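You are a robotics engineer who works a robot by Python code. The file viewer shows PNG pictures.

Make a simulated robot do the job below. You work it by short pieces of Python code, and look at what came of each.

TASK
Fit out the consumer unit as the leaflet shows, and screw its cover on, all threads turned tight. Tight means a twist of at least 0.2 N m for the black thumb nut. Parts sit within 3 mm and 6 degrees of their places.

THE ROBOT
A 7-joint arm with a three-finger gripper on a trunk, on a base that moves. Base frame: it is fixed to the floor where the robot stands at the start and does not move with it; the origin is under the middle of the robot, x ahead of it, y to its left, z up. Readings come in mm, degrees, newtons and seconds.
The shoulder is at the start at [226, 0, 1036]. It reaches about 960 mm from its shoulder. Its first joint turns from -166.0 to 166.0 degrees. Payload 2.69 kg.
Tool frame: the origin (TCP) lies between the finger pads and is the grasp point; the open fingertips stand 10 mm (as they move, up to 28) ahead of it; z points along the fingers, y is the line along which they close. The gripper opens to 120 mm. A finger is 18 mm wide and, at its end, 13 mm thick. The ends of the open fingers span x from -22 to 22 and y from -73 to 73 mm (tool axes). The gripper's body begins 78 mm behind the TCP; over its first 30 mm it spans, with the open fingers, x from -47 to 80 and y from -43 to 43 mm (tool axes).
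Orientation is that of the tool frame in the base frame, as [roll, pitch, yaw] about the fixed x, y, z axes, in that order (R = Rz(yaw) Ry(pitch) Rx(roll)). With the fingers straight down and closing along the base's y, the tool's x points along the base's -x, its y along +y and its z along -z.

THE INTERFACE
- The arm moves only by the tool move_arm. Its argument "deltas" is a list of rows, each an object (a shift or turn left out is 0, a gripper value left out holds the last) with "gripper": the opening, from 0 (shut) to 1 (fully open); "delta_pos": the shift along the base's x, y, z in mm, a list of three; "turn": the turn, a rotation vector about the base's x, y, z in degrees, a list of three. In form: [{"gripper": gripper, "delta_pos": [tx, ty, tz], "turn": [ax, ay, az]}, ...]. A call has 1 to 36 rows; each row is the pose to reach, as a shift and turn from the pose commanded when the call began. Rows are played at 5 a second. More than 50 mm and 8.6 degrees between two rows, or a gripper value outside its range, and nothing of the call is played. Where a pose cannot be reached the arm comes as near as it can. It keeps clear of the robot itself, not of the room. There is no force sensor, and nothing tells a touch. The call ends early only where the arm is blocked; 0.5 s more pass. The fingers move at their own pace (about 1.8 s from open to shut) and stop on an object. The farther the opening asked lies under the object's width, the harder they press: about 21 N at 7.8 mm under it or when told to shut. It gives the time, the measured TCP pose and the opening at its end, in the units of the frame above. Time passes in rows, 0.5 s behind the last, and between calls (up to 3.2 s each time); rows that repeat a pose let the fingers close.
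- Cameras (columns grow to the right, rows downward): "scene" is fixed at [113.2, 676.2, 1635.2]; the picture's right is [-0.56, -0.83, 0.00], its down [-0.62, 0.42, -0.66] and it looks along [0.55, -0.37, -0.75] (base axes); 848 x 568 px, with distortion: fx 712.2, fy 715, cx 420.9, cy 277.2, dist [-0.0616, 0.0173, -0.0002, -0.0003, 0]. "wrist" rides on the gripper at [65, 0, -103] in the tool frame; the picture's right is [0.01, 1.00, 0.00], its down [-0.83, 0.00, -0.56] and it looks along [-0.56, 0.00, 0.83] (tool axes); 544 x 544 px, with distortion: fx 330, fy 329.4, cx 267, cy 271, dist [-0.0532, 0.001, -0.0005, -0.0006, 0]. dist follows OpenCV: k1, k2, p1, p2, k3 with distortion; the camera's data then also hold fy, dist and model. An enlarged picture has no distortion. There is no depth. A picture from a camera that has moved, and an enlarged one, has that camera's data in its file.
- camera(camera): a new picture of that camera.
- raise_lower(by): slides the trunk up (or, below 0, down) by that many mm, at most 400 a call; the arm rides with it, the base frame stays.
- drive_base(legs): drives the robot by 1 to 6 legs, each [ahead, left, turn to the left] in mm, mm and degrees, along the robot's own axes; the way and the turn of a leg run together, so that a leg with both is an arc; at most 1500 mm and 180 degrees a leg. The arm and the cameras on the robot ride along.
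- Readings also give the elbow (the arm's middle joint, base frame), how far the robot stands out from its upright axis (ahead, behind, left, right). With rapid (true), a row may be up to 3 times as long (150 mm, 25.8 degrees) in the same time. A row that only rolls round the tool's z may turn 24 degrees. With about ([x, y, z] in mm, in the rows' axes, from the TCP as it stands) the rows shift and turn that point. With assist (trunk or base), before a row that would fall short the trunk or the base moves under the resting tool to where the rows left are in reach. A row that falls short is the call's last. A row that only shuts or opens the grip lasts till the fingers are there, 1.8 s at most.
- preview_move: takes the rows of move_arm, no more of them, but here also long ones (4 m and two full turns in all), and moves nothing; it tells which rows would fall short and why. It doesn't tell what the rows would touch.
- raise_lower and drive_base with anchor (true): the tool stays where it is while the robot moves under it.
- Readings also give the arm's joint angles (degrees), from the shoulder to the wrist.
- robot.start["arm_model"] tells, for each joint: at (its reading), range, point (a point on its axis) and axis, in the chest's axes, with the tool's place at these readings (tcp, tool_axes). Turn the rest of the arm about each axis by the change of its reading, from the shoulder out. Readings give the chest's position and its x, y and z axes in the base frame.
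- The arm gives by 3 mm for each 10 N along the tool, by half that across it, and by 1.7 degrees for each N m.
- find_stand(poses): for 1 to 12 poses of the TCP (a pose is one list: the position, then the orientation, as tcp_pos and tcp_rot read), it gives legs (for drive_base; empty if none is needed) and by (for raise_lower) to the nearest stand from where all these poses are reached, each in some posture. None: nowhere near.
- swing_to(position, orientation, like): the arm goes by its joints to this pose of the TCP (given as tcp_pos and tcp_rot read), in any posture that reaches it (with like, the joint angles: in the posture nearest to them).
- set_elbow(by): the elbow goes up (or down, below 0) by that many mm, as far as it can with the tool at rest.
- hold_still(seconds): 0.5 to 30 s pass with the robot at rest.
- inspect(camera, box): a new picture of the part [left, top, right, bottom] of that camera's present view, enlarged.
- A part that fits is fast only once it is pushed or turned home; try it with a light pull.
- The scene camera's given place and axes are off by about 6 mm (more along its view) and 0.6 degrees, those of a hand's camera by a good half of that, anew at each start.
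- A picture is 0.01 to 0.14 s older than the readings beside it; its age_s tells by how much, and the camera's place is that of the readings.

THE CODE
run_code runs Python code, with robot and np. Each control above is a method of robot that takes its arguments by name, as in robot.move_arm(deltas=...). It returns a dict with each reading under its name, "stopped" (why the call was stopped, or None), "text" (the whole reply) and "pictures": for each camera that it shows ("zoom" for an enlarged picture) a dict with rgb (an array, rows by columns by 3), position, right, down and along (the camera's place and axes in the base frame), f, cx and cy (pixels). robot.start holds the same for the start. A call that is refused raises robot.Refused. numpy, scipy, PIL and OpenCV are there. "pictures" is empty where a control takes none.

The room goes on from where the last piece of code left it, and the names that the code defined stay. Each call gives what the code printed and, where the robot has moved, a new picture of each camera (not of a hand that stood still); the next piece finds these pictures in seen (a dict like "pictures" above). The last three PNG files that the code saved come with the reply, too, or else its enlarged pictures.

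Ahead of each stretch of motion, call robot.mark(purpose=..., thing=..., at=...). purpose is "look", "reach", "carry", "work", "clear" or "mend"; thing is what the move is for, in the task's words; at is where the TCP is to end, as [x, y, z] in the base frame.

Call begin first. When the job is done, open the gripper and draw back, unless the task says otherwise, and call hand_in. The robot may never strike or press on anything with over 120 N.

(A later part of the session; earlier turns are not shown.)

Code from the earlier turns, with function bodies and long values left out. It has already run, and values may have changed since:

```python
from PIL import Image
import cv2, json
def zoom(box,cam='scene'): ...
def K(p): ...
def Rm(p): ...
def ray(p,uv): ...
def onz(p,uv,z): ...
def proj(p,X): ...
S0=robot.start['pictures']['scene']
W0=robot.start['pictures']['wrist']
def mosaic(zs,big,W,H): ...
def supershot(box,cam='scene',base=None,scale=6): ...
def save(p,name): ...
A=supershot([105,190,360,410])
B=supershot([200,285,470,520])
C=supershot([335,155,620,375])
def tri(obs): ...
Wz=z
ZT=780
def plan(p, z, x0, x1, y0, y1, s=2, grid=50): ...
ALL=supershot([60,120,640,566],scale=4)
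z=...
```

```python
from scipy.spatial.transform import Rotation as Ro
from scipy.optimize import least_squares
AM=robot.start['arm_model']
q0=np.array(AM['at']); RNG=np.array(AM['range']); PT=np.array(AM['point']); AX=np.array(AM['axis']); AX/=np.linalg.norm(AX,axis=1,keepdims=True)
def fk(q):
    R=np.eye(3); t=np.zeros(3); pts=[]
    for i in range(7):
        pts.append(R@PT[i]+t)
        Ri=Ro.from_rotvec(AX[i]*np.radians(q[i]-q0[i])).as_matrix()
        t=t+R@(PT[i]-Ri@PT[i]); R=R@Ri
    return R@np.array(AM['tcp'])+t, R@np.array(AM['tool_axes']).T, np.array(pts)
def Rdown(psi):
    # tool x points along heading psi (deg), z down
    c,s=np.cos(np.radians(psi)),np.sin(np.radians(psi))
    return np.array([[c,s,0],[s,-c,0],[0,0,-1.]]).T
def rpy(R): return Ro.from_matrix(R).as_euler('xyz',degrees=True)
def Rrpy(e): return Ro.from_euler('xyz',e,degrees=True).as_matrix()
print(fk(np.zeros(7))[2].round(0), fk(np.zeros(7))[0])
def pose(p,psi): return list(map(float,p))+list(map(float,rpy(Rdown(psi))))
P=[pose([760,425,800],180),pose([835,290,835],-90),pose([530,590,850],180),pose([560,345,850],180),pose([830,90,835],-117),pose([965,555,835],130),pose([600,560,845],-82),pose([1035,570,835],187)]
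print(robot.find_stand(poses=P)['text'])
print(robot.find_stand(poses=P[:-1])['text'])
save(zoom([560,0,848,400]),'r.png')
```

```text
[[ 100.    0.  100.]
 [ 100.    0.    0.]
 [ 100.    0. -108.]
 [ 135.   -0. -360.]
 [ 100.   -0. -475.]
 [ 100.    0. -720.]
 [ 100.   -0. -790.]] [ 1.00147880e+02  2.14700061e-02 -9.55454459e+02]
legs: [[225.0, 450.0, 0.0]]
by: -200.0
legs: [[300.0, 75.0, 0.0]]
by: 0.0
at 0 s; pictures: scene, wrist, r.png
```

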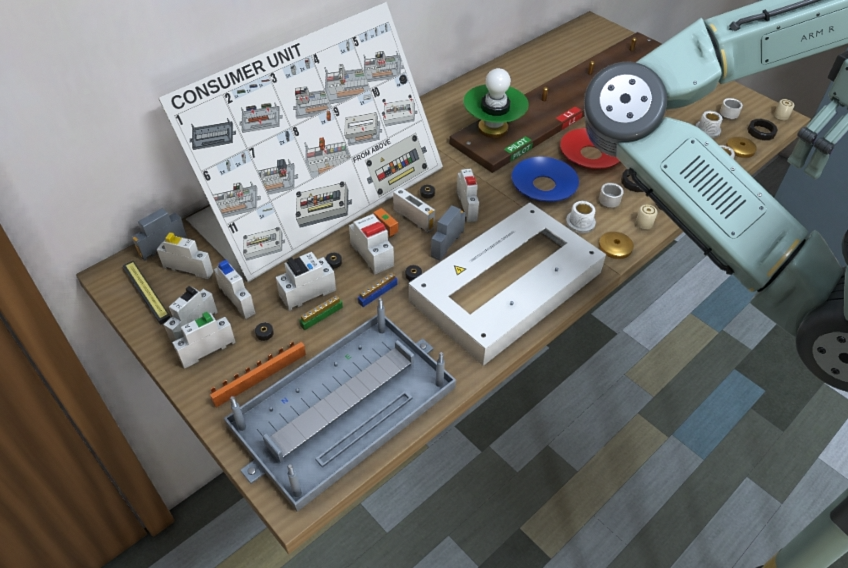

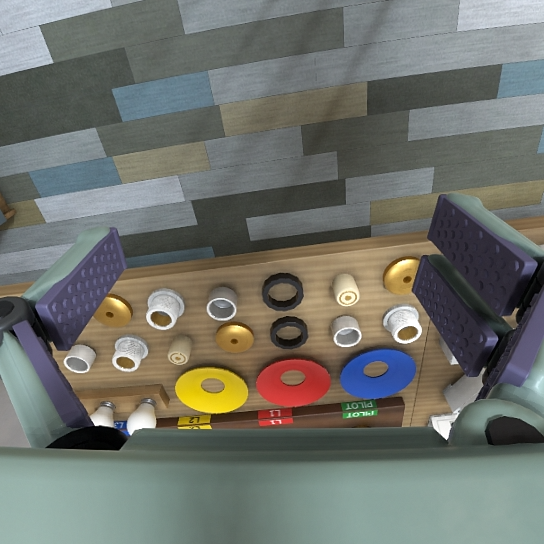

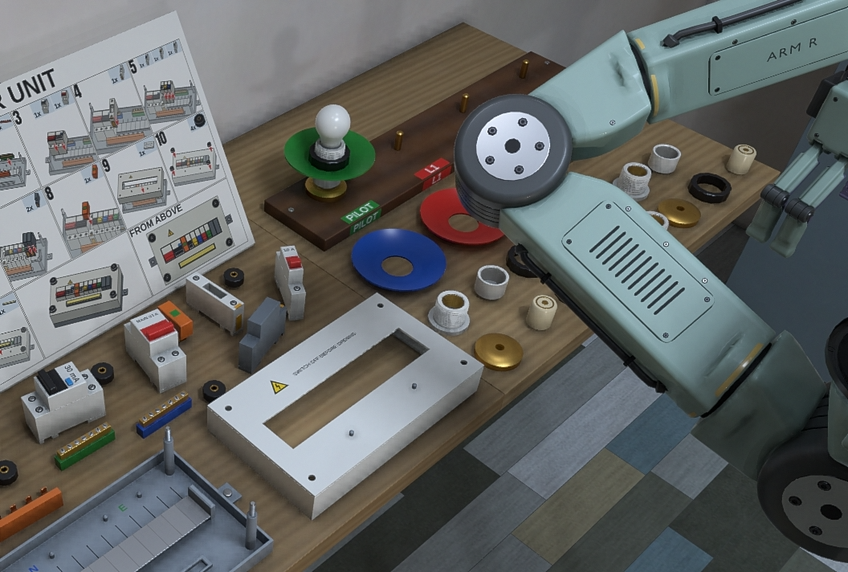

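```python
def rotm(ax,a):
    x,y,z=ax; c=np.cos(a); s=np.sin(a); C_=1-c
    return np.array([[c+x*x*C_,x*y*C_-z*s,x*z*C_+y*s],[y*x*C_+z*s,c+y*y*C_,y*z*C_-x*s],[z*x*C_-y*s,z*y*C_+x*s,c+z*z*C_]])
TA=np.array(AM['tool_axes']).T; TC=np.array(AM['tcp'])
def fkj(q):
    R=np.eye(3); t=np.zeros(3); pts=[];axs=[]
    for i in range(7):
        pts.append(R@PT[i]+t); axs.append(R@AX[i])
        Ri=rotm(AX[i],np.radians(q[i]-q0[i]))
        t=t+R@(PT[i]-Ri@PT[i]); R=R@Ri
    p=R@TC+t; pts=np.array(pts); axs=np.array(axs)
    J=np.vstack([np.cross(axs,p-pts).T,axs.T*200])
    return p,R@TA,pts,J
MID=RNG.mean(1); HALF=(RNG[:,1]-RNG[:,0])/2
def ik(p,R,q,it=80,free7=True):
    q=np.array(q,float)
    for k in range(it):
        pp,RR,pts,J=fkj(q)
        e=np.r_[p-pp,Ro.from_matrix(R@RR.T).as_rotvec()*200]
        Jp=J.T@np.linalg.inv(J@J.T+np.eye(6)*30)
        m=np.minimum(q-RNG[:,0],RNG[:,1]-q)
        g=-np.sign(q-MID)*np.exp(-np.clip(m,-10,200)/12); g[6]=0
        dq=Jp@e+(np.eye(7)-Jp@J)@g*0.25*(k<it-8)
        dq=np.degrees(dq); dq*=min(1,15/np.abs(dq).max()); q+=dq
    m=np.minimum(q-RNG[:,0],RNG[:,1]-q)
    return q,np.linalg.norm(e),m[:6].min(),pts
def tochest(p,R,st):
    x,y,h,dz=st; Rh=rotm([0,0,1],np.radians(h))
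    return Rh.T@(np.array(p,float)-[x,y,0])-[126.7,0,1036.7+dz],Rh.T@R
tasks=dict(gbar=([760,425,800],-87),main=([830,290,835],-92),rcd=([810,420,835],-182),red=([830,90,835],-117),black=([860,590,835],22),yel=([965,555,835],130),blank1=([780,170,835],28),label=([950,640,795],-178),
 pl1=([595,570,845],-82),pl1h=([595,570,920],-82),pl2=([620,370,845],-82),n1=([530,590,850],-82),n2=([555,345,850],-82),n3=([685,365,850],-82),cover=([640,150,830],-82),blank2=([1035,570,835],-173))
for st in [(150,250,0,0),(170,350,0,0),(120,450,0,0),(200,150,20,0),(200,200,30,0),(180,650,-20,0)]:
    print(st)
    o=[]
    for n,(p,psi) in tasks.items():
        pc,Rc=tochest(p,Rdown(psi),st)
        qi=q0.copy(); qi[0]=-np.degrees(np.arctan2(pc[1],pc[0]-100))-40
        q,e,m,pts=ik(pc,Rc,qi,50)
        o.append(f"{n}:{'X' if e>2 else ''}{m:.0f}/q7={(q[6]+180)%360-180:.0f}")
    print('  ',' '.join(o))
```

```text
(150, 250, 0, 0)
   gbar:27/q7=-128 main:27/q7=-139 rcd:26/q7=-32 red:26/q7=-136 black:26/q7=153 yel:23/q7=48 blank1:25/q7=80 label:25/q7=10 pl1:21/q7=-105 pl1h:21/q7=-104 pl2:0/q7=-145 n1:18/q7=-96 n2:-11/q7=-148 n3:11/q7=-145 cover:2/q7=169 blank2:X11/q7=13
(170, 350, 0, 0)
   gbar:18/q7=-146 main:27/q7=-154 rcd:26/q7=-48 red:26/q7=-145 black:27/q7=136 yel:24/q7=31 blank1:26/q7=67 label:26/q7=-10 pl1:5/q7=-121 pl1h:8/q7=-119 pl2:-7/q7=-169 n1:1/q7=-110 n2:-18/q7=179 n3:4/q7=-166 cover:8/q7=153 blank2:23/q7=-14
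(120, 450, 0, 0)
   gbar:26/q7=-157 main:26/q7=-157 rcd:26/q7=-57 red:25/q7=-139 black:27/q7=125 yel:24/q7=24 blank1:25/q7=69 label:26/q7=-19 pl1:1/q7=-145 pl1h:5/q7=-143 pl2:3/q7=174 n1:-6/q7=-137 n2:-6/q7=160 n3:14/q7=-178 cover:27/q7=157 blank2:22/q7=-18
(200, 150, 20, 0)
   gbar:23/q7=-125 main:27/q7=-139 rcd:26/q7=-30 red:27/q7=-139 black:26/q7=155 yel:24/q7=48 blank1:18/q7=79 label:25/q7=9 pl1:21/q7=-99 pl1h:21/q7=-97 pl2:-3/q7=-138 n1:20/q7=-89 n2:-14/q7=-138 n3:6/q7=-141 cover:-5/q7=168 blank2:22/q7=5
(200, 200, 30, 0)
   gbar:19/q7=-140 main:27/q7=-149 rcd:26/q7=-43 red:26/q7=-143 black:27/q7=142 yel:24/q7=36 blank1:25/q7=71 label:26/q7=-4 pl1:10/q7=-114 pl1h:13/q7=-113 pl2:-6/q7=-160 n1:7/q7=-103 n2:-17/q7=-168 n3:4/q7=-159 cover:4/q7=157 blank2:23/q7=-8
(180, 650, -20, 0)
   gbar:22/q7=-177 main:26/q7=-170 rcd:26/q7=-75 red:25/q7=-142 black:27/q7=105 yel:25/q7=5 blank1:25/q7=61 label:28/q7=-40 pl1:-11/q7=-177 pl1h:-6/q7=-175 pl2:6/q7=150 n1:-21/q7=-173 n2:2/q7=135 n3:16/q7=161 cover:27/q7=150 blank2:24/q7=-40
at 0 s; pictures: none, as the robot has not moved
```

```python
tasks=dict(gbar=([760,425,800],-87),bbar=([750,325,800],-82),bus=([705,550,800],-87),plbus=([555,470,800],-82),main=([830,290,835],-92),rcd=([810,420,835],-182),red=([830,90,835],-117),black=([860,590,835],22),green=([795,590,835],0),yel=([965,555,835],130),blue=([860,515,835],90),blank1=([780,170,835],28),
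 pl1=([595,570,845],-82),pl2=([620,370,845],-82),pl2h=([620,370,920],-82),blank2=([960,570,815],-173))
fam=dict(L_neg=(-40,[103,53,100,-123,-100]),R_neg=(40,[103,-53,100,123,-100]),R_pos=(40,[103,-53,100,-57,100]),L_pos=(-40,[103,53,100,57,100]))
for st in [(200,120,7,0),(190,170,7,0)]:
  for fn,(dq,qq) in fam.items():
    o=[]
    for n,(p,psi) in tasks.items():
        pc,Rc=tochest(p,Rdown(psi),st)
        qi=np.r_[-np.degrees(np.arctan2(pc[1],pc[0]-100))+dq,qq,0]
        q,e,m,pts=ik(pc,Rc,qi,60)
        o.append(f"{n}:{'X' if e>2 else ''}{m:.0f}/{(q[6]+180)%360-180:.0f}")
        if n=='pl1': keep=(q.round(0),pts[3].round(0))
    print(st,fn,keep,'\n  ',' '.join(o))
```

```text
(200, 120, 7, 0) L_neg (array([-118.,   97.,   88.,  113.,  -97.,  -89.,  -86.]), array([-35., 332.,  46.])) 
   gbar:29/-112 bbar:17/-134 bus:29/-91 plbus:13/-97 main:27/-127 rcd:27/-17 red:25/-132 black:25/167 green:25/-172 yel:24/61 blue:26/87 blank1:15/90 pl1:26/-86 pl2:5/-120 pl2h:8/-119 blank2:26/6
(200, 120, 7, 0) R_neg (array([ -4.,  97., -88., 113.,  97., -89.,  26.]), array([453.,  62.,  45.])) 
   gbar:29/5 bbar:17/-5 bus:29/15 plbus:13/37 main:27/-10 rcd:27/92 red:25/-10 black:25/-120 green:26/-87 yel:26/113 blue:25/174 blank1:15/-139 pl1:26/26 pl2:5/21 pl2h:8/20 blank2:26/56
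(200, 120, 7, 0) R_pos (array([  -4.,   97.,  -88.,  113.,  -83.,   89., -154.]), array([453.,  62.,  45.])) 
   gbar:29/-175 bbar:17/175 bus:28/-165 plbus:13/-143 main:27/170 rcd:27/-88 red:25/170 black:26/60 green:27/92 yel:24/-67 blue:26/-6 blank1:15/41 pl1:26/-154 pl2:5/-159 pl2h:8/-160 blank2:25/-124
(200, 120, 7, 0) L_pos (array([-118.,   97.,   88.,  113.,   83.,   89.,   94.]), array([-35., 332.,  46.])) 
   gbar:29/68 bbar:17/46 bus:29/89 plbus:13/83 main:27/53 rcd:26/163 red:25/48 black:26/-13 green:26/8 yel:26/-119 blue:27/-93 blank1:15/-90 pl1:26/94 pl2:5/60 pl2h:8/62 blank2:24/-174
(190, 170, 7, 0) L_neg (array([-118.,   97.,   87.,  121.,  -98.,  -89.,  -94.]), array([-37., 331.,  46.])) 
   gbar:25/-120 bbar:15/-143 bus:29/-99 plbus:6/-106 main:27/-135 rcd:27/-25 red:27/-136 black:25/159 green:26/180 yel:25/53 blue:26/79 blank1:17/83 pl1:26/-94 pl2:-0/-131 pl2h:4/-129 blank2:26/-2
(190, 170, 7, 0) R_neg (array([  4.,  97., -87., 121.,  98., -89.,  26.]), array([459.,  12.,  46.])) 
   gbar:25/1 bbar:15/-11 bus:29/14 plbus:6/35 main:27/-16 rcd:27/88 red:27/-19 black:25/-120 green:26/-88 yel:26/113 blue:26/172 blank1:17/-148 pl1:26/26 pl2:-0/15 pl2h:4/13 blank2:27/57
(190, 170, 7, 0) R_pos (array([   4.,   97.,  -87.,  121.,  -82.,   89., -154.]), array([459.,  12.,  46.])) 
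   gbar:25/-179 bbar:15/169 bus:29/-166 plbus:6/-145 main:27/164 rcd:27/-92 red:27/161 black:26/60 green:27/92 yel:25/-67 blue:26/-8 blank1:17/32 pl1:26/-154 pl2:-0/-165 pl2h:4/-167 blank2:26/-123
(190, 170, 7, 0) L_pos (array([-118.,   97.,   87.,  121.,   82.,   89.,   86.]), array([-37., 332.,  46.])) 
   gbar:25/60 bbar:15/37 bus:29/81 plbus:6/74 main:27/45 rcd:27/155 red:27/44 black:26/-21 green:26/-0 yel:26/-127 blue:27/-101 blank1:17/-97 pl1:26/86 pl2:-0/49 pl2h:4/51 blank2:25/178
at 0 s; pictures: none, as the robot has not moved
```

```python
def world(q,st):
    x,y,h,dz=st; Rh=rotm([0,0,1],np.radians(h)); p,R,pts,_=fkj(np.array(q,float))
    f=lambda a:(np.atleast_2d(a)+[126.7,0,1036.7+dz])@Rh.T+[x,y,0]
    return f(p)[0],Rh@R,f(pts)
def seg_d(p,a,b):
    t=np.clip((p-a)@(b-a)/((b-a)@(b-a)),0,1); return np.linalg.norm(p-a-t*(b-a))
def show_swing(qa,qb,st,n=9):
    a=world(qa,st)[0]; b=world(qb,st)[0]
    for t in np.linspace(0,1,n):
        p,R,pts=world(qa+(qb-qa)*t,st)
        print(f' t{t:.2f} tcp',p.round(0),'dev',round(seg_d(p,a,b)),'toolz',R[:,2].round(2),'elbow',pts[3].round(0),'wrist',pts[5].round(0))
stA=(200,120,7,0)
for fn in ('R_neg','R_pos'):
    dq,qq=fam[fn]
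    pc,Rc=tochest([660,520,1000],Rdown(-82 if fn=='R_neg' else 98),stA)
    q,e,m,pts=ik(pc,Rc,np.r_[-np.degrees(np.arctan2(pc[1],pc[0]-100))+dq,qq,0],60); q[6]=(q[6]+180)%360-180
    print(fn,q.round(0),m); show_swing(q0,q,stA)
```

```text
R_neg [   7.  108.  -73.  107.  113. -100.   14.] 14.922125510059331
 t0.00 tcp [ 658.  -66. 1048.] dev 0 toolz [-0.  0. -1.] elbow [ 757.  250. 1138.] wrist [ 658.  -66. 1284.]
 t0.12 tcp [ 731. -117. 1178.] dev 158 toolz [ 0.48 -0.42 -0.77] elbow [ 756.  240. 1149.] wrist [ 618.  -19. 1360.]
 t0.25 tcp [ 765.  -83. 1361.] dev 331 toolz [ 0.79 -0.57 -0.24] elbow [ 756.  231. 1157.] wrist [ 580.   51. 1417.]
 t0.38 tcp [ 764.   55. 1513.] dev 484 toolz [ 0.9  -0.35  0.27] elbow [ 755.  224. 1164.] wrist [ 552.  137. 1450.]
 t0.50 tcp [ 747.  261. 1561.] dev 545 toolz [0.89 0.12 0.44] elbow [ 755.  218. 1167.] wrist [ 538.  233. 1456.]
 t0.62 tcp [ 735.  456. 1483.] dev 482 toolz [0.82 0.54 0.2 ] elbow [ 756.  211. 1168.] wrist [ 543.  329. 1435.]
 t0.75 tcp [ 725.  571. 1315.] dev 325 toolz [ 0.68  0.67 -0.31] elbow [ 758.  203. 1167.] wrist [ 565.  415. 1388.]
 t0.88 tcp [ 703.  582. 1131.] dev 151 toolz [ 0.41  0.43 -0.8 ] elbow [ 761.  194. 1163.] wrist [ 606.  481. 1320.]
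 t1.00 tcp [ 660.  520. 1000.] dev 0 toolz [-0.  0. -1.] elbow [ 764.  182. 1159.] wrist [ 660.  520. 1235.]
R_pos [  7. 108. -73. 107. -67. 100.  14.] 15.113720421340815
 t0.00 tcp [ 658.  -66. 1048.] dev 0 toolz [-0.  0. -1.] elbow [ 757.  250. 1138.] wrist [ 658.  -66. 1284.]
 t0.12 tcp [ 609. -175. 1185.] dev 182 toolz [-0.04 -0.66 -0.75] elbow [ 756.  240. 1149.] wrist [ 618.  -19. 1360.]
 t0.25 tcp [ 528. -177. 1388.] dev 380 toolz [-0.22 -0.97 -0.13] elbow [ 755.  231. 1158.] wrist [ 580.   51. 1417.]
 t0.38 tcp [ 437.  -33. 1566.] dev 564 toolz [-0.48 -0.72  0.49] elbow [ 755.  224. 1164.] wrist [ 552.  138. 1450.]
 t0.50 tcp [ 382.  217. 1632.] dev 665 toolz [-0.66 -0.07  0.74] elbow [ 755.  218. 1168.] wrist [ 538.  234. 1457.]
 t0.62 tcp [ 392.  471. 1549.] dev 605 toolz [-0.64  0.6   0.48] elbow [ 756.  211. 1169.] wrist [ 542.  329. 1435.]
 t0.75 tcp [ 466.  627. 1356.] dev 419 toolz [-0.42  0.9  -0.14] elbow [ 758.  203. 1168.] wrist [ 565.  415. 1388.]
 t0.88 tcp [ 570.  633. 1143.] dev 204 toolz [-0.15  0.64 -0.75] elbow [ 760.  194. 1165.] wrist [ 606.  481. 1320.]
 t1.00 tcp [ 660.  520. 1000.] dev 0 toolz [ 0. -0. -1.] elbow [ 763.  182. 1160.] wrist [ 660.  520. 1235.]
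at 0 s; pictures: none, as the robot has not moved
```

```python
st0=(0,0,0,0)
pc,Rc=tochest([600,400,985],Rdown(-84),stA)
qB,e,m,pts=ik(pc,Rc,np.r_[-np.degrees(np.arctan2(pc[1],pc[0]-100))+40,fam['R_neg'][1],0],80); qB[6]=(qB[6]+180)%360-180
print(qB.round(1),m,e)
qV=np.array([-6,80,-8,105,0,-110,-50.])
show_swing(q0,qV,st0,6); show_swing(qV,qB,st0,6)
print(world(qB,st0)[0],rpy(world(qB,st0)[1]))
```

```text
[ 23.  106.1 -62.9 131.9 120.3 -98.1  26. ] 15.087030242156487 1.4811104437102802e-12
 t0.00 tcp [ 432. -240. 1048.] dev 0 toolz [ 0.  0. -1.] elbow [ 568.   62. 1138.] wrist [ 432. -240. 1284.]
 t0.20 tcp [ 512. -289. 1133.] dev 111 toolz [ 0.29 -0.4  -0.87] elbow [ 575.   57. 1116.] wrist [ 444. -196. 1338.]
 t0.40 tcp [ 599. -276. 1241.] dev 191 toolz [ 0.56 -0.59 -0.58] elbow [ 580.   54. 1091.] wrist [ 468. -136. 1378.]
 t0.60 tcp [ 688. -190. 1329.] dev 206 toolz [ 0.79 -0.53 -0.29] elbow [ 584.   50. 1066.] wrist [ 501.  -65. 1398.]
 t0.80 tcp [ 764.  -48. 1356.] dev 139 toolz [ 0.95 -0.26 -0.17] elbow [ 585.   46. 1038.] wrist [ 540.   13. 1395.]
 t1.00 tcp [ 809.  113. 1306.] dev 0 toolz [ 0.96  0.09 -0.26] elbow [ 585.   43. 1009.] wrist [ 583.   92. 1367.]
 t0.00 tcp [ 809.  113. 1306.] dev 0 toolz [ 0.96  0.09 -0.26] elbow [ 585.   43. 1009.] wrist [ 583.   92. 1367.]
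 t0.20 tcp [ 737.  215. 1334.] dev 113 toolz [ 0.91  0.38 -0.18] elbow [ 588.   13. 1040.] wrist [ 523.  126. 1377.]
 t0.40 tcp [ 655.  298. 1289.] dev 174 toolz [ 0.76  0.57 -0.32] elbow [ 586.  -18. 1070.] wrist [ 477.  163. 1363.]
 t0.60 tcp [ 577.  334. 1189.] dev 168 toolz [ 0.56  0.58 -0.6 ] elbow [ 580.  -48. 1099.] wrist [ 446.  197. 1329.]
 t0.80 tcp [ 506.  306. 1072.] dev 103 toolz [ 0.31  0.36 -0.88] elbow [ 569.  -77. 1126.] wrist [ 432.  221. 1279.]
 t1.00 tcp [431. 229. 985.] dev 0 toolz [ 0.  0. -1.] elbow [ 553. -105. 1152.] wrist [ 431.  229. 1220.]
[431.14187681 229.1651851  985.        ] [-1.80000000e+02 -1.90833281e-13 -9.10000000e+01]
at 0 s; pictures: none, as the robot has not moved
```

```python
def maxdev(qa,qb,st):
    a=world(qa,st)[0]; b=world(qb,st)[0]
    return max(seg_d(world(qa+(qb-qa)*t,st)[0],a,b) for t in np.linspace(0,1,11))
best=None
for q2 in (72,76):
  for q3 in (-12,-6,0,6):
    for q5 in (-20,-10,0,10):
      for q4 in (95,105,112):
        q=np.array([0,q2,q3,q4,q5,-112,-50.]); d=max(maxdev(q0,q,st0),maxdev(q,qB,st0))
        if best is None or d<best[0]: best=(d,q)
print(best); qV=best[1]; show_swing(q0,qV,st0,4); show_swing(qV,qB,st0,4)
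LAST=None
def rep(r):
    global LAST; LAST=r
    print('t',r['time'],'tcp',r['tcp_pos'],r['tcp_rot'],'open',r['opening'],'q',np.round(r['joint angles']).astype(int).tolist(),'STOP '+str(r['stopped']) if r['stopped'] else '')
    return r
assert best[0]<195
pV,RV,_=world(qV,st0); pB,RB,_=world(qB,st0)
robot.mark(purpose='reach',thing='green earth bar',at=[760,425,800])
r=rep(robot.swing_to(position=pV.tolist(),orientation=rpy(RV).tolist(),like=qV.tolist()))
r=rep(robot.swing_to(position=pB.tolist(),orientation=rpy(RB).tolist(),like=qB.tolist()))
r=rep(robot.drive_base(legs=[[207,107,7]])); print(r['text'])
```

```text
(np.float64(190.98763080355448), array([   0.,   76.,  -12.,  112.,  -10., -112.,  -50.]))
 t0.00 tcp [ 432. -240. 1048.] dev 0 toolz [ 0.  0. -1.] elbow [ 568.   62. 1138.] wrist [ 432. -240. 1284.]
 t0.33 tcp [ 540. -294. 1195.] dev 153 toolz [ 0.4  -0.58 -0.7 ] elbow [ 582.   43. 1092.] wrist [ 446. -157. 1361.]
 t0.67 tcp [ 676. -183. 1328.] dev 178 toolz [ 0.76 -0.6  -0.24] elbow [ 588.   25. 1040.] wrist [ 497.  -41. 1384.]
 t1.00 tcp [ 794.   42. 1287.] dev 0 toolz [ 0.96 -0.16 -0.21] elbow [584.   7. 983.] wrist [ 567.   80. 1337.]
 t0.00 tcp [ 794.   42. 1287.] dev 0 toolz [ 0.96 -0.16 -0.21] elbow [584.   7. 983.] wrist [ 567.   80. 1337.]
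 t0.33 tcp [ 698.  239. 1294.] dev 171 toolz [ 0.89  0.4  -0.21] elbow [ 587.  -31. 1043.] wrist [ 488.  145. 1343.]
 t0.67 tcp [ 567.  319. 1137.] dev 161 toolz [ 0.53  0.5  -0.68] elbow [ 576.  -70. 1099.] wrist [ 442.  201. 1298.]
 t1.00 tcp [431. 229. 985.] dev 0 toolz [ 0.  0. -1.] elbow [ 553. -105. 1152.] wrist [ 431.  229. 1220.]
t 5.5 tcp [794.8, 42.8, 1287.3] [-103.7, 28.8, -106.0] open 120.1 q [59, 124, -60, 112, 57, -78, 17] 
t 7.7 tcp [430.3, 228.1, 984.0] [179.9, 0.0, -90.9] open 120.1 q [22, 105, -62, 132, 120, -99, 27] 
t 9.7 tcp [601.1, 397.6, 984.6] [179.9, 0.0, -84.2] open 120.1 q [22, 105, -62, 132, 120, -99, 26] 
time: 9.7
tcp_pos: [601.1, 397.6, 984.6]
tcp_rot: [179.9, 0.0, -84.2]
opening: 120.1
joint angles: [22.4, 104.8, -62.4, 131.7, 119.8, -99.3, 26.5]
elbow: [766.3, 82.2, 1145.8]
trunk travel left (down, up): [-613.0, 0.0]
robot x, y, heading: [199.6, 117.4, 6.7]
stands out: [631.0, 306.0, 306.0, 306.0]
chest position: [325.3, 134.1, 1037.2]
chest axes: [[0.993, 0.118, -0.0001], [-0.118, 0.993, -0.0001], [0.0001, 0.0001, 1.0]]
at 10 s; pictures: scene, wrist
```

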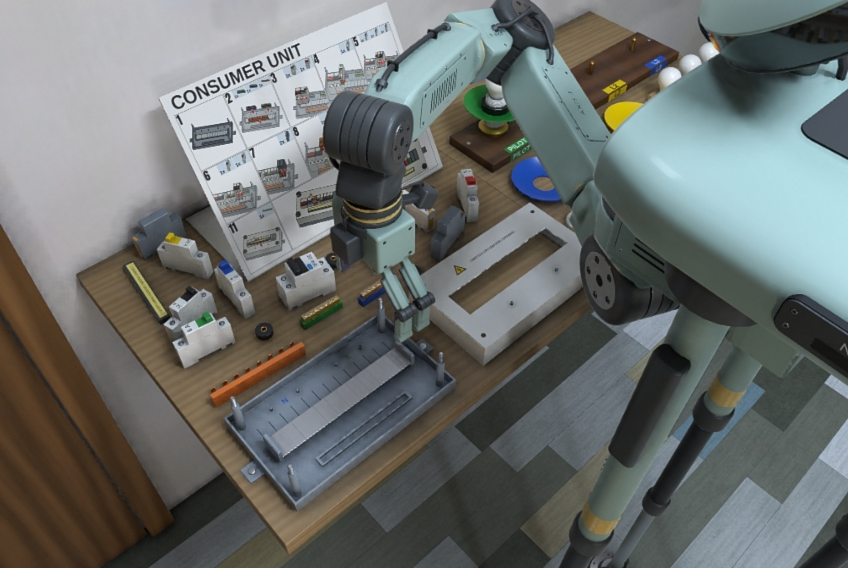

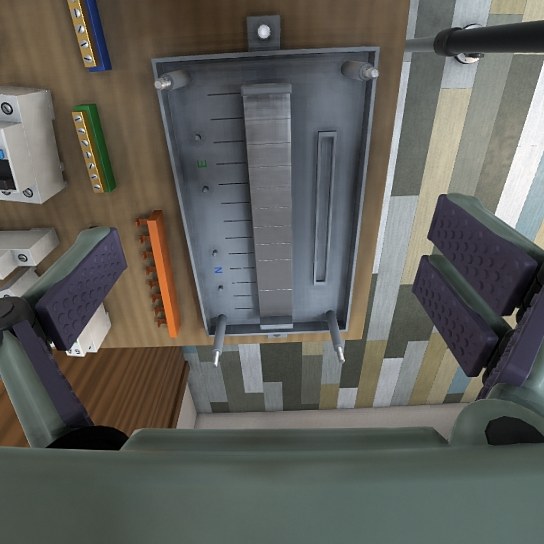

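```python
def wshot(box=(0,0,544,430),scale=4):
    p=supershot(box,'wrist',W0,scale); p['cam']='wrist'; p['tcp']=np.array(LAST['tcp_pos']); p['R']=Rrpy(LAST['tcp_rot']); p['open']=LAST['opening']; return p
def sshot(box,scale=6):
    p=supershot(box,'scene',S0,scale); p['cam']='scene'; return p
for p in (A,B,C,ALL): p['cam']='scene'
V1=wshot((0,0,544,430),6)
print(V1['rgb'].shape,{k:v for k,v in V1.items() if k!='rgb'})
def crop(p,l,t,r,b,s=1):
    q=dict(p); im=p['rgb'][t:b,l:r]
    if s!=1: im=cv2.resize(im,None,fx=s,fy=s,interpolation=cv2.INTER_AREA if s<1 else cv2.INTER_CUBIC)
    q['rgb']=im; q['f']=p['f']*s; q['cx']=(p['cx']-l+.5)*s-.5; q['cy']=(p['cy']-t+.5)*s-.5
    q.pop('fy',None); return q
V1a=crop(V1,400,100,2500,2400,0.75); save(V1a,'a.png')
```

```text
(2781, 3500, 3) {'position': array([ 607.5,  333.3, 1088. ]), 'right': array([-0.9944, -0.1054,  0.0021]), 'down': array([-0.0864,  0.8263,  0.5567]), 'along': array([-0.0603,  0.5534, -0.8307]), 'f': 1980.0, 'cx': np.float64(1737.2253210076378), 'cy': np.float64(1766.8335299965752), 'cam': 'wrist', 'tcp': array([601.1, 397.6, 984.6]), 'R': array([[ 1.01056297e-01, -9.94879194e-01, -1.73639352e-03],
       [-9.94880709e-01, -1.01056143e-01, -1.76376422e-04],
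       [ 2.16840434e-19,  1.74532837e-03, -9.99998477e-01]]), 'open': 120.1}
at 10 s; pictures: a.png
```

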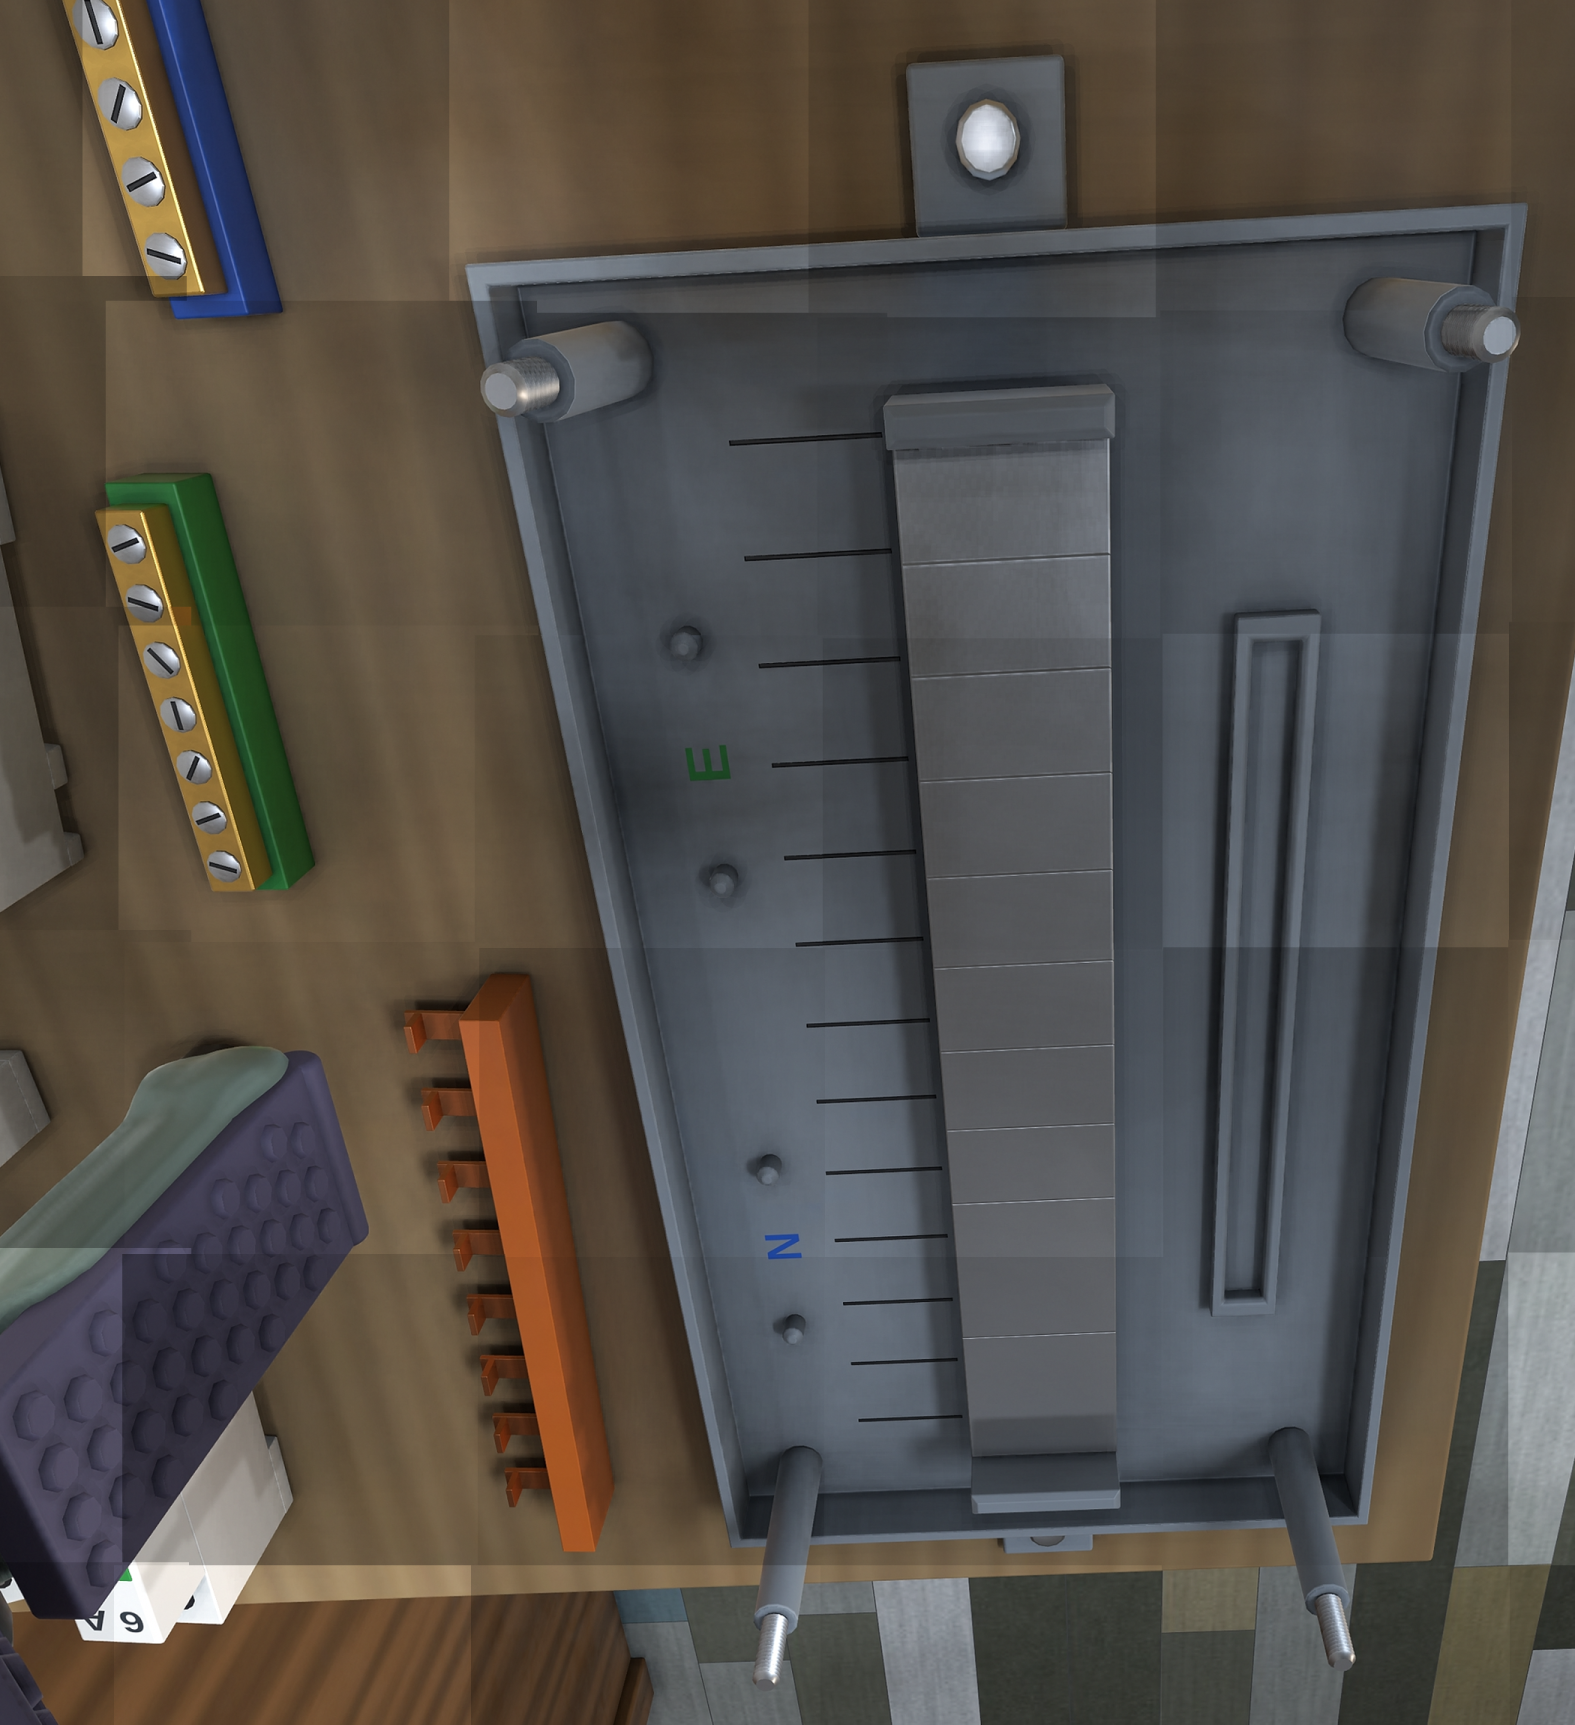

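```python
def mosaic(zs,big,W,H):
    acc=np.zeros((H,W,3),np.float32); wt=np.zeros((H,W),np.float32)
    for z in zs:
        Hm=K(big)@Rm(big)@Rm(z).T@np.linalg.inv(K(z))
        h,w=z['rgb'].shape[:2]
        c=cv2.perspectiveTransform(np.float32([[[0,0],[w,0],[w,h],[0,h]]]),Hm)[0]
        l,t=np.maximum(np.floor(c.min(0)).astype(int),0); r,b=np.minimum(np.ceil(c.max(0)).astype(int),[W,H])
        if r<=l or b<=t: continue
        Hm=np.array([[1,0,-l],[0,1,-t],[0,0,1.]])@Hm
        im=cv2.warpPerspective(z['rgb'],Hm,(r-l,b-t),flags=cv2.INTER_CUBIC,borderMode=cv2.BORDER_REPLICATE).astype(np.float32)
        wy=np.clip(np.minimum(np.arange(h),np.arange(h)[::-1])-2,0,70)/70; wx=np.clip(np.minimum(np.arange(w),np.arange(w)[::-1])-2,0,70)/70
        m=cv2.warpPerspective(np.outer(wy,wx).astype(np.float32),Hm,(r-l,b-t))
        acc[t:b,l:r]+=im*m[...,None]; wt[t:b,l:r]+=m
    return np.clip(acc/np.maximum(wt,1e-6)[...,None],0,255).astype(np.uint8)
G=sshot([310,170,460,350],5); save(G,'a.png')
V1f=crop(V1,0,1100,3500,2781,0.5); save(V1f,'b.png')
```

```text
at 10 s; pictures: a.png, b.png
```

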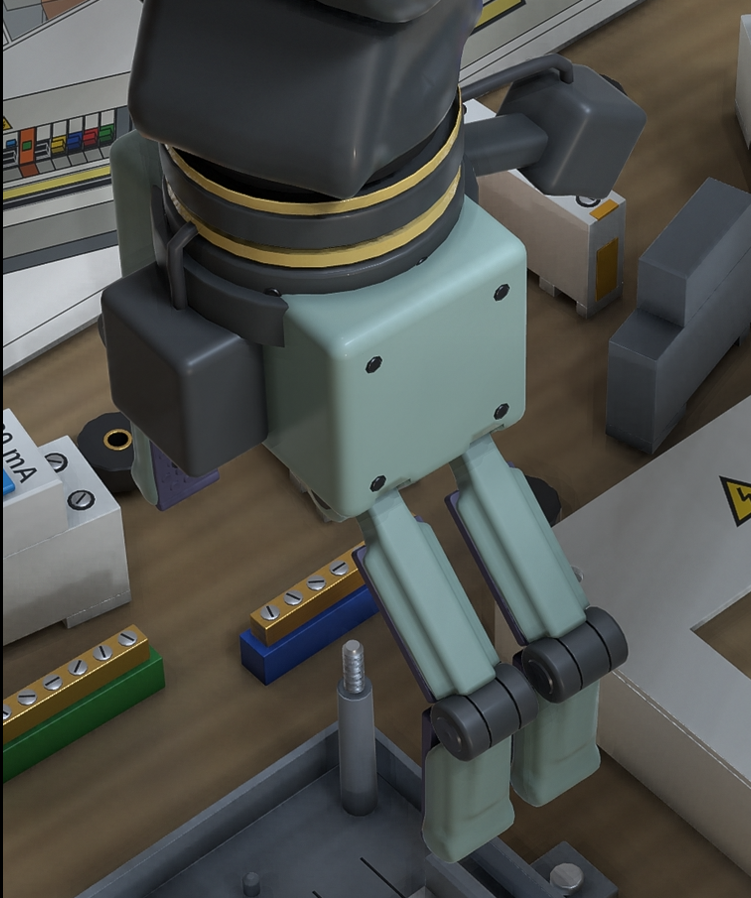

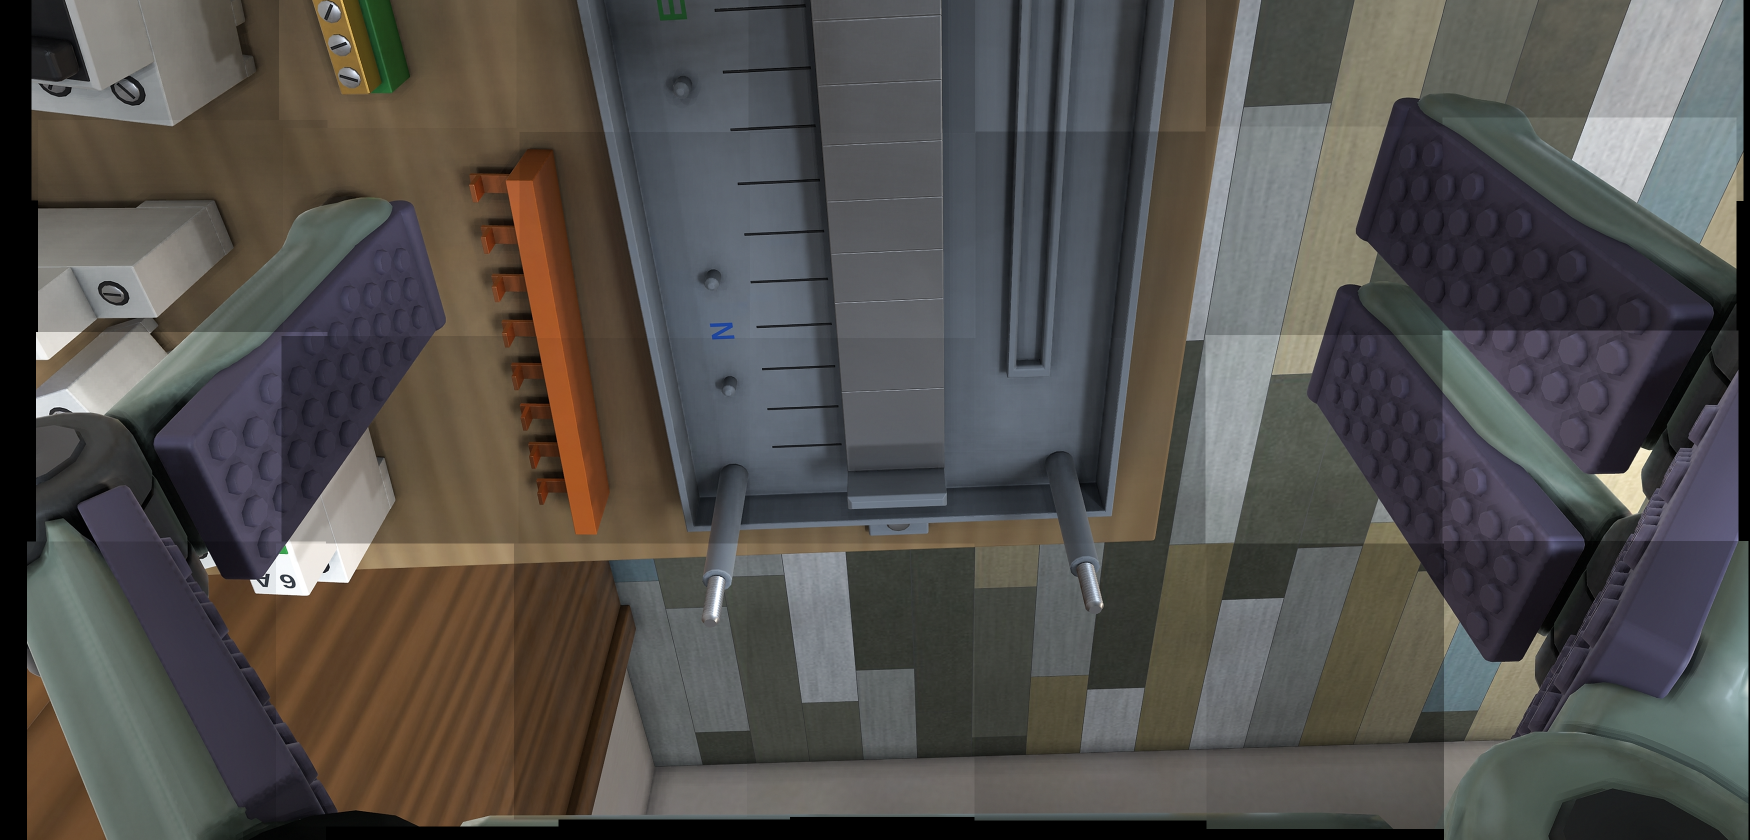

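```python
CAL=dict(scene=np.zeros(6),wrist=np.zeros(6))
def cal(p,c=None,extra=None):
    c=CAL[p['cam']] if c is None else c
    if extra is not None: c=c+extra
    R=Rm(p); U,_,Vt=np.linalg.svd(R); R=U@Vt
    R2=Ro.from_rotvec(np.radians(c[:3])).as_matrix()@R
    q=dict(p); q['position']=np.array(p['position'])+c[3:]@R; q['right'],q['down'],q['along']=R2; q['cam']='done'
    return q
def pj(p,X):
    c=(np.atleast_2d(X)-p['position'])@Rm(p).T
    return c[:,:2]/c[:,2:]*p['f']+[p['cx'],p['cy']]
VIEWS=dict(B=B,A=A,C=C,V1a=V1a)
OBS=[]
def add(view,**kw):
    for n,uv in kw.items():
        uv=np.array(uv,float)
        if uv.ndim==1: OBS.append((view,n,uv))
        else:
            for i,u in enumerate(uv):
                if np.isfinite(u).all(): OBS.append((view,f'{n}{i}',u))
add('B',sBR=(1089,87),sFR=(1454,409),sBL=(195,679),sFL=(542,1090),
 tick=[(345,868),(414,820),(482,772),(548,726),(613,680),(678,635),(741,591),(803,548),(864,505),(924,462),(984,421),(1042,380),(1099,340)],
 rf=[(642,927),(778,828),(843,780),(908,732),(971,686),(1034,640),(1095,595),(1155,551),(1214,507)],
 rb=[(551,824),(686,728),(751,681),(815,635),(878,590),(940,545),(1001,502),(1061,459),(1121,416)],
 peg=[(428,738),(590,626),(821,466),(967,365)],wBL=(143,803),wFL=(579,1325),wFR=(1543,567),scrR=(1345,361),
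 tr=[(696,1043),(738,1083),(1281,671),(1238,631)],gs=[(637,183),(667,165),(698,147),(729,129),(759,111),(789,93),(819,76)],bs=[(989,46),(1017,28),(1045,10)],bus=[(60,659),(76,679),(632,361),(615,341)])
add('V1a',sBR=(500,390),sFR=(1499,336),sBL=(766,1682),sFL=(1343,1663),
 tick=[(859,1420),(851,1363),(843,1303),(835,1240),(826,1173),(817,1102),(807,1026),(796,945),(784,858),(772,765),(759,666),(744,559),(729,443)],
 rf=[(1115,1332),(1114,1198),(1114,1124),(1113,1045),(1113,961),(1112,870),(1112,772),(1111,667),(1110,554)],
 rb=[(963,1338),(952,1204),(946,1130),(940,1052),(933,968),(926,878),(919,782),(911,677),(902,566)],
 peg=[(793,1335),(768,1175),(720,884),(683,646)],wBL=(730,1546),wFL=(1368,1523),wFR=(1527,204),scrR=(988,140),
 tr=[(1213,1315),(1275,1312),(1321,614),(1237,618)],gs=[(224,866),(209,818),(194,767),(178,714),(161,660),(144,603),(125,544)],bs=[(165,257),(142,182),(120,104)],bus=[(564,1550),(594,1551),(500,1020),(459,1021)])
from scipy.sparse import lil_matrix
def BA(extra_res=None,verbose=True):
    global PTS,EXT
    cnt={}
    for v,n,u in OBS: cnt.setdefault(n,[]).append((v,u))
    names=[n for n in cnt if len(cnt[n])>1]; ix={n:i for i,n in enumerate(names)}
    wv=sorted({tuple(np.round(VIEWS[v]['position'],1)) for v,n,u in OBS if VIEWS[v]['cam']=='wrist'}); 
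    vi={v:(wv.index(tuple(np.round(VIEWS[v]['position'],1))) if VIEWS[v]['cam']=='wrist' else None) for v in {o[0] for o in OBS}}
    by={v:(np.array([ix[n] for vv,n,u in OBS if vv==v and n in ix],int),np.array([u for vv,n,u in OBS if vv==v and n in ix])) for v in vi}
    by={v:b for v,b in by.items() if len(b[0])}
    X0=np.array([tri([(cal(VIEWS[v]),u) for v,u in cnt[n]])[0] for n in names])
    x0=np.r_[CAL['scene'],CAL['wrist'],np.zeros(6*len(wv)),X0.ravel()]
    def unpack(x): return x[:6],x[6:12],x[12:12+6*len(wv)].reshape(-1,6),x[12+6*len(wv):].reshape(-1,3)
    def f(x):
        cs,cw,ex,X=unpack(x); r=[]
        for v,(i,u) in by.items():
            p=VIEWS[v]; q=cal(p,cs) if p['cam']=='scene' else cal(p,cw,ex[vi[v]])
            r.append(((pj(q,X[i])-u)/1.3).ravel())
        r+= [cs/[.45,.45,.45,4,4,7],cw/[.25,.25,.25,2.2,2.2,4],(ex/[.06,.06,.06,.25,.25,.25]).ravel()]
        if extra_res: r.append(extra_res(dict(zip(names,X)),cs,cw))
        return np.concatenate(r)
    s=least_squares(f,x0,loss='soft_l1',f_scale=2,x_scale='jac',max_nfev=60)
    cs,cw,ex,X=unpack(s.x); CAL['scene']=cs; CAL['wrist']=cw; PTS=dict(zip(names,X)); EXT=ex
    cov=np.linalg.pinv(s.jac.T@s.jac); sd=np.sqrt(np.diag(cov))
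    print('scene',cs.round(2),'+-',sd[:6].round(2)); print('wrist',cw.round(2),'+-',sd[6:12].round(2))
    if verbose: print('ex',ex.round(2))
    for v,(i,u) in by.items():
        p=VIEWS[v]; q=cal(p,cs) if p['cam']=='scene' else cal(p,cw,ex[vi[v]])
        e=np.linalg.norm(pj(q,X[i])-u,axis=1); print(v,'rms',np.sqrt((e**2).mean()).round(2),[(names[j],round(k,1)) for j,k in zip(i,e) if k>3.5])
def level(P,cs,cw):
    r=[]
    for grp in (['sBR','sFR','sBL','sFL'],[f'tick{i}' for i in range(13)],[f'rf{i}' for i in range(9)]+[f'rb{i}' for i in range(9)],['wBL','wFL','wFR']):
        z=np.array([P[n][2] for n in grp]); r+=list((z-z.mean())/0.1)
    return np.array(r)
BA(level)
def unitframe():
    global U0,UH,UR
    U0=np.mean([PTS[n] for n in('sBR','sFR','sBL','sFL')],0)
    d=PTS['rf0']+PTS['rb0']+PTS['tick0']+PTS['sBL']+PTS['sFL']-PTS['rf8']-PTS['rb8']-PTS['tick12']-PTS['sBR']-PTS['sFR']; UH=np.degrees(np.arctan2(d[1],d[0]))-90
    U0[2]=0; UR=rotm([0,0,1],np.radians(UH)); print('U0',U0.round(2),'UH',round(UH,2))
unitframe()
print('; '.join(f"{n} {((X-U0)@UR).round(1).tolist()}" for n,X in PTS.items()))
```

```text
scene [-0.6  -0.36  0.67  4.6   0.59  0.2 ] +- [0.15 0.18 0.19 3.21 3.08 6.95]
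wrist [ 0.04  0.3  -0.09 -0.89  0.79  1.2 ] +- [0.11 0.2  0.2  2.15 2.2  3.3 ]
ex [[ 0.    0.02 -0.01 -0.01  0.01  0.  ]]
B rms 1.02 []
V1a rms 0.86 []
U0 [590.57 465.54   0.  ] UH 8.53
sBR [61.8, -120.8, 873.8]; sFR [-61.8, -120.7, 873.9]; sBL [61.8, 120.7, 873.9]; sFL [-61.8, 120.8, 873.8]; tick0 [46.0, 108.0, 803.1]; tick1 [46.1, 90.0, 803.1]; tick2 [46.1, 71.9, 803.1]; tick3 [46.0, 54.1, 803.1]; tick4 [46.1, 36.1, 803.1]; tick5 [46.0, 18.1, 803.1]; tick6 [45.9, 0.2, 803.1]; tick7 [45.9, -17.7, 803.1]; tick8 [46.0, -35.8, 803.1]; tick9 [46.1, -53.8, 803.1]; tick10 [45.9, -71.7, 803.1]; tick11 [46.1, -89.7, 803.1]; tick12 [46.0, -107.6, 803.1]; rf0 [-17.0, 72.0, 818.3]; rf1 [-17.1, 36.1, 818.3]; rf2 [-17.2, 18.2, 818.3]; rf3 [-17.1, 0.1, 818.3]; rf4 [-17.2, -17.7, 818.3]; rf5 [-17.2, -35.8, 818.2]; rf6 [-17.3, -53.8, 818.2]; rf7 [-17.2, -71.8, 818.2]; rf8 [-17.2, -89.7, 818.2]; rb0 [16.9, 72.0, 818.2]; rb1 [17.0, 35.9, 818.2]; rb2 [17.1, 17.9, 818.2]; rb3 [17.1, 0.0, 818.2]; rb4 [17.2, -18.0, 818.2]; rb5 [17.3, -36.0, 818.2]; rb6 [17.2, -53.8, 818.2]; rb7 [17.2, -71.9, 818.2]; rb8 [17.2, -89.7, 818.3]; peg0 [58.1, 77.0, 808.2]; peg1 [58.0, 33.0, 808.3]; peg2 [58.3, -33.0, 808.3]; peg3 [58.1, -76.8, 808.6]; wBL [79.9, 134.7, 818.4]; wFL [-80.0, 133.9, 818.4]; wFR [-79.3, -134.4, 818.4]; scrR [0.1, -146.4, 806.0]; tr0 [-40.7, 76.9, 806.8]; tr1 [-54.8, 76.0, 808.0]; tr2 [-55.0, -76.5, 807.2]; tr3 [-40.3, -76.4, 806.7]; gs0 [145.6, -45.7, 822.4]; gs1 [145.4, -54.5, 822.3]; gs2 [144.9, -63.5, 822.2]; gs3 [144.5, -72.6, 822.3]; gs4 [144.1, -81.6, 822.4]; gs5 [143.6, -90.6, 822.5]; gs6 [143.4, -99.5, 822.4]; bs0 [123.0, -137.5, 822.0]; bs1 [123.1, -146.6, 821.9]; bs2 [122.8, -155.5, 822.2]; bus0 [120.1, 129.7, 823.1]; bus1 [112.7, 129.9, 823.8]; bus2 [102.3, -12.9, 822.9]; bus3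 [110.0, -13.3, 823.1]
at 10 s; pictures: none, as the robot has not moved
```

```python
def level2(P,cs,cw):
    return np.r_[level(P,cs,cw),(np.linalg.norm(P['tick0']-P['tick12'])-216)/0.1]
BA(level2); unitframe()
cB=cal(B); cA=cal(A); cC=cal(C)
# table height from the base's foot corner (vertical under the wall corner)
def z_under(p,uv,xy):
    d=ray(p,uv)[0]; o=p['position']; t=((np.array(xy)-o[:2])@d[:2])/(d[:2]@d[:2]); return o[2]+t*d[2]
print('floor',PTS['tick3'][2],'table',z_under(cB,(584,1365),PTS['wFL'][:2]),z_under(cB,(1541,620),PTS['wFR'][:2]))
ZT=PTS['tick3'][2]-3.3
# module corner clicks: (sx,sy,level) level: 0 foot,1 body top,2 nose top,3 nose base
MODS=dict(
 green=(cA,1,[((1,1,0),(490,1077)),((-1,1,0),(801,922)),((1,1,1),(449,967)),((1,-1,1),(417,917)),((-1,1,1),(769,812)),((-1,-1,1),(738,765)),((1,1,2),(496,878)),((1,-1,2),(467,829)),((-1,1,2),(682,787)),((1,1,3),(515,932)),((-1,1,3),(697,846))]),
 black=(cA,1,[((-1,1,0),(692,740)),((1,1,1),(412,845)),((1,-1,1),(363,812)),((-1,1,1),(656,625)),((-1,-1,1),(606,598)),((1,1,2),(445,737)),((1,-1,2),(395,708)),((-1,1,2),(586,613)),((1,1,3),(467,793))]),
 blue=(cA,1,[((1,-1,0),(863,779)),((1,1,0),(922,745)),((1,-1,1),(833,670)),((1,1,1),(893,636)),((1,-1,2),(779,565)),((1,1,2),(843,532)),((1,-1,3),(795,622)),((1,1,3),(856,591)),((-1,-1,1),(671,480)),((-1,-1,2),(688,461))]),
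 yellow=(cA,1,[((1,-1,0),(638,541)),((1,1,0),(667,496)),((1,-1,1),(600,428)),((1,1,1),(633,381)),((1,-1,2),(517,353)),((1,1,2),(553,307)),((-1,-1,1),(321,360)),((-1,-1,0),(363,474)),((1,-1,3),(536,411)),((-1,-1,2),(361,314))]),
 blank2=(cA,1,[((-1,-1,0),(246,429)),((-1,-1,1),(196,317)),((-1,1,1),(166,282)),((-1,-1,2),(238,223)),((-1,1,2),(203,189)),((1,-1,2),(389,141)),((1,1,2),(354,111)),((1,-1,1),(467,168)),((1,1,1),(430,139))]),
 rcd=(cA,2,[((-1,-1,0),(1126,730)),((1,-1,0),(1408,606)),((-1,-1,1),(1107,618)),((-1,1,1),(1045,527)),((1,-1,1),(1395,490)),((1,1,1),(1331,408)),((-1,-1,2),(1161,530)),((-1,1,2),(1098,441)),((1,-1,2),(1325,462)),((1,1,2),(1261,376)),((-1,-1,3),(1170,589))]),
 main=(cC,2,[((-1,1,0),(238,716)),((-1,-1,0),(353,666)),((-1,1,1),(233,602)),((-1,-1,1),(351,553)),((1,1,1),(85,421)),((-1,1,2),(196,500)),((-1,-1,2),(316,452)),((1,1,2),(111,398)),((1,-1,2),(229,354)),((-1,1,3),(199,562))]),
 red=(cC,1,[((-1,1,0),(797,405)),((-1,-1,0),(856,398)),((-1,1,1),(803,290)),((-1,-1,1),(865,283)),((-1,1,2),(793,188)),((-1,-1,2),(856,181)),((1,1,2),(756,88)),((1,-1,2),(817,82)),((1,1,1),(738,109))]),
 blank1=(cC,1,[((1,1,0),(632,635)),((1,-1,0),(577,612)),((1,1,1),(635,521)),((1,-1,1),(579,498)),((1,1,2),(672,422)),((1,-1,2),(616,401)),((-1,1,2),(756,323)),((-1,-1,2),(701,303)),((-1,1,1),(783,344))]),
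 surge=(cC,1,[((-1,1,0),(554,473)),((-1,-1,0),(597,442)),((-1,1,1),(555,360)),((-1,-1,1),(600,329)),((1,1,1),(351,219)),((1,-1,1),(397,191)),((1,1,0),(354,336))]))
init=dict(green=(790,590,90),black=(850,590,112),blue=(850,515,180),yellow=(950,555,-140),blank2=(1020,570,-83),rcd=(800,420,-92),main=(820,290,-2),red=(820,90,-27),blank1=(775,170,118),surge=(850,190,8))
def f(x):
    L_,w,hb,n,hn,w2=x[:6]; r=[]
    for i,(k,(p,m,pts)) in enumerate(MODS.items()):
        X,Y,H=x[6+3*i:9+3*i]; R=rotm([0,0,1],np.radians(H))
        loc=np.array([[sx*(L_ if lv<2 else n)/2,sy*(w if m==1 else w2)/2,[0,hb,hn,hb][lv]] for (sx,sy,lv),_ in pts])
        r.append((pj(p,loc@R.T+[X,Y,ZT])-np.array([u for _,u in pts])).ravel())
    return np.concatenate(r)
s=least_squares(f,np.r_[85,18,48,45,68,36,np.array([init[k] for k in MODS],float).ravel()],loss='soft_l1')
print('dims',s.x[:6].round(2),'rms',np.sqrt((s.fun**2).mean()))
POSE={k:s.x[6+3*i:9+3*i].copy() for i,k in enumerate(MODS)}
for k in POSE: print(k,POSE[k].round(1))
```

```text
scene [-0.6  -0.36  0.67  4.61  0.7  -1.05] +- [0.15 0.18 0.19 3.21 3.04 2.67]
wrist [ 0.04  0.31 -0.09 -0.97  0.69  1.28] +- [0.11 0.2  0.2  2.12 2.12 3.28]
ex [[ 0.    0.02 -0.01 -0.01  0.01  0.  ]]
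B rms 1.02 []
V1a rms 0.86 []
U0 [590.64 465.73   0.  ] UH 8.53
floor 802.4980077613694 table 799.5275649321867 796.0786380597148
dims [79.53 16.97 43.31 44.34 64.76 34.97] rms 1.2218054385742956
green [776.9 584.4  91.2]
black [829.1 584.  113.2]
blue [842.4 509.4 186. ]
yellow [ 943.6  548.6 -140.5]
blank2 [1017.4  563.8  -79. ]
rcd [796.6 411.5 -91.6]
main [812.3 286.5  -1.6]
red [822.2  88.6 -22.2]
blank1 [765.2 169.3 115. ]
surge [844.1 184.1  11.7]
at 10 s; pictures: none, as the robot has not moved
```

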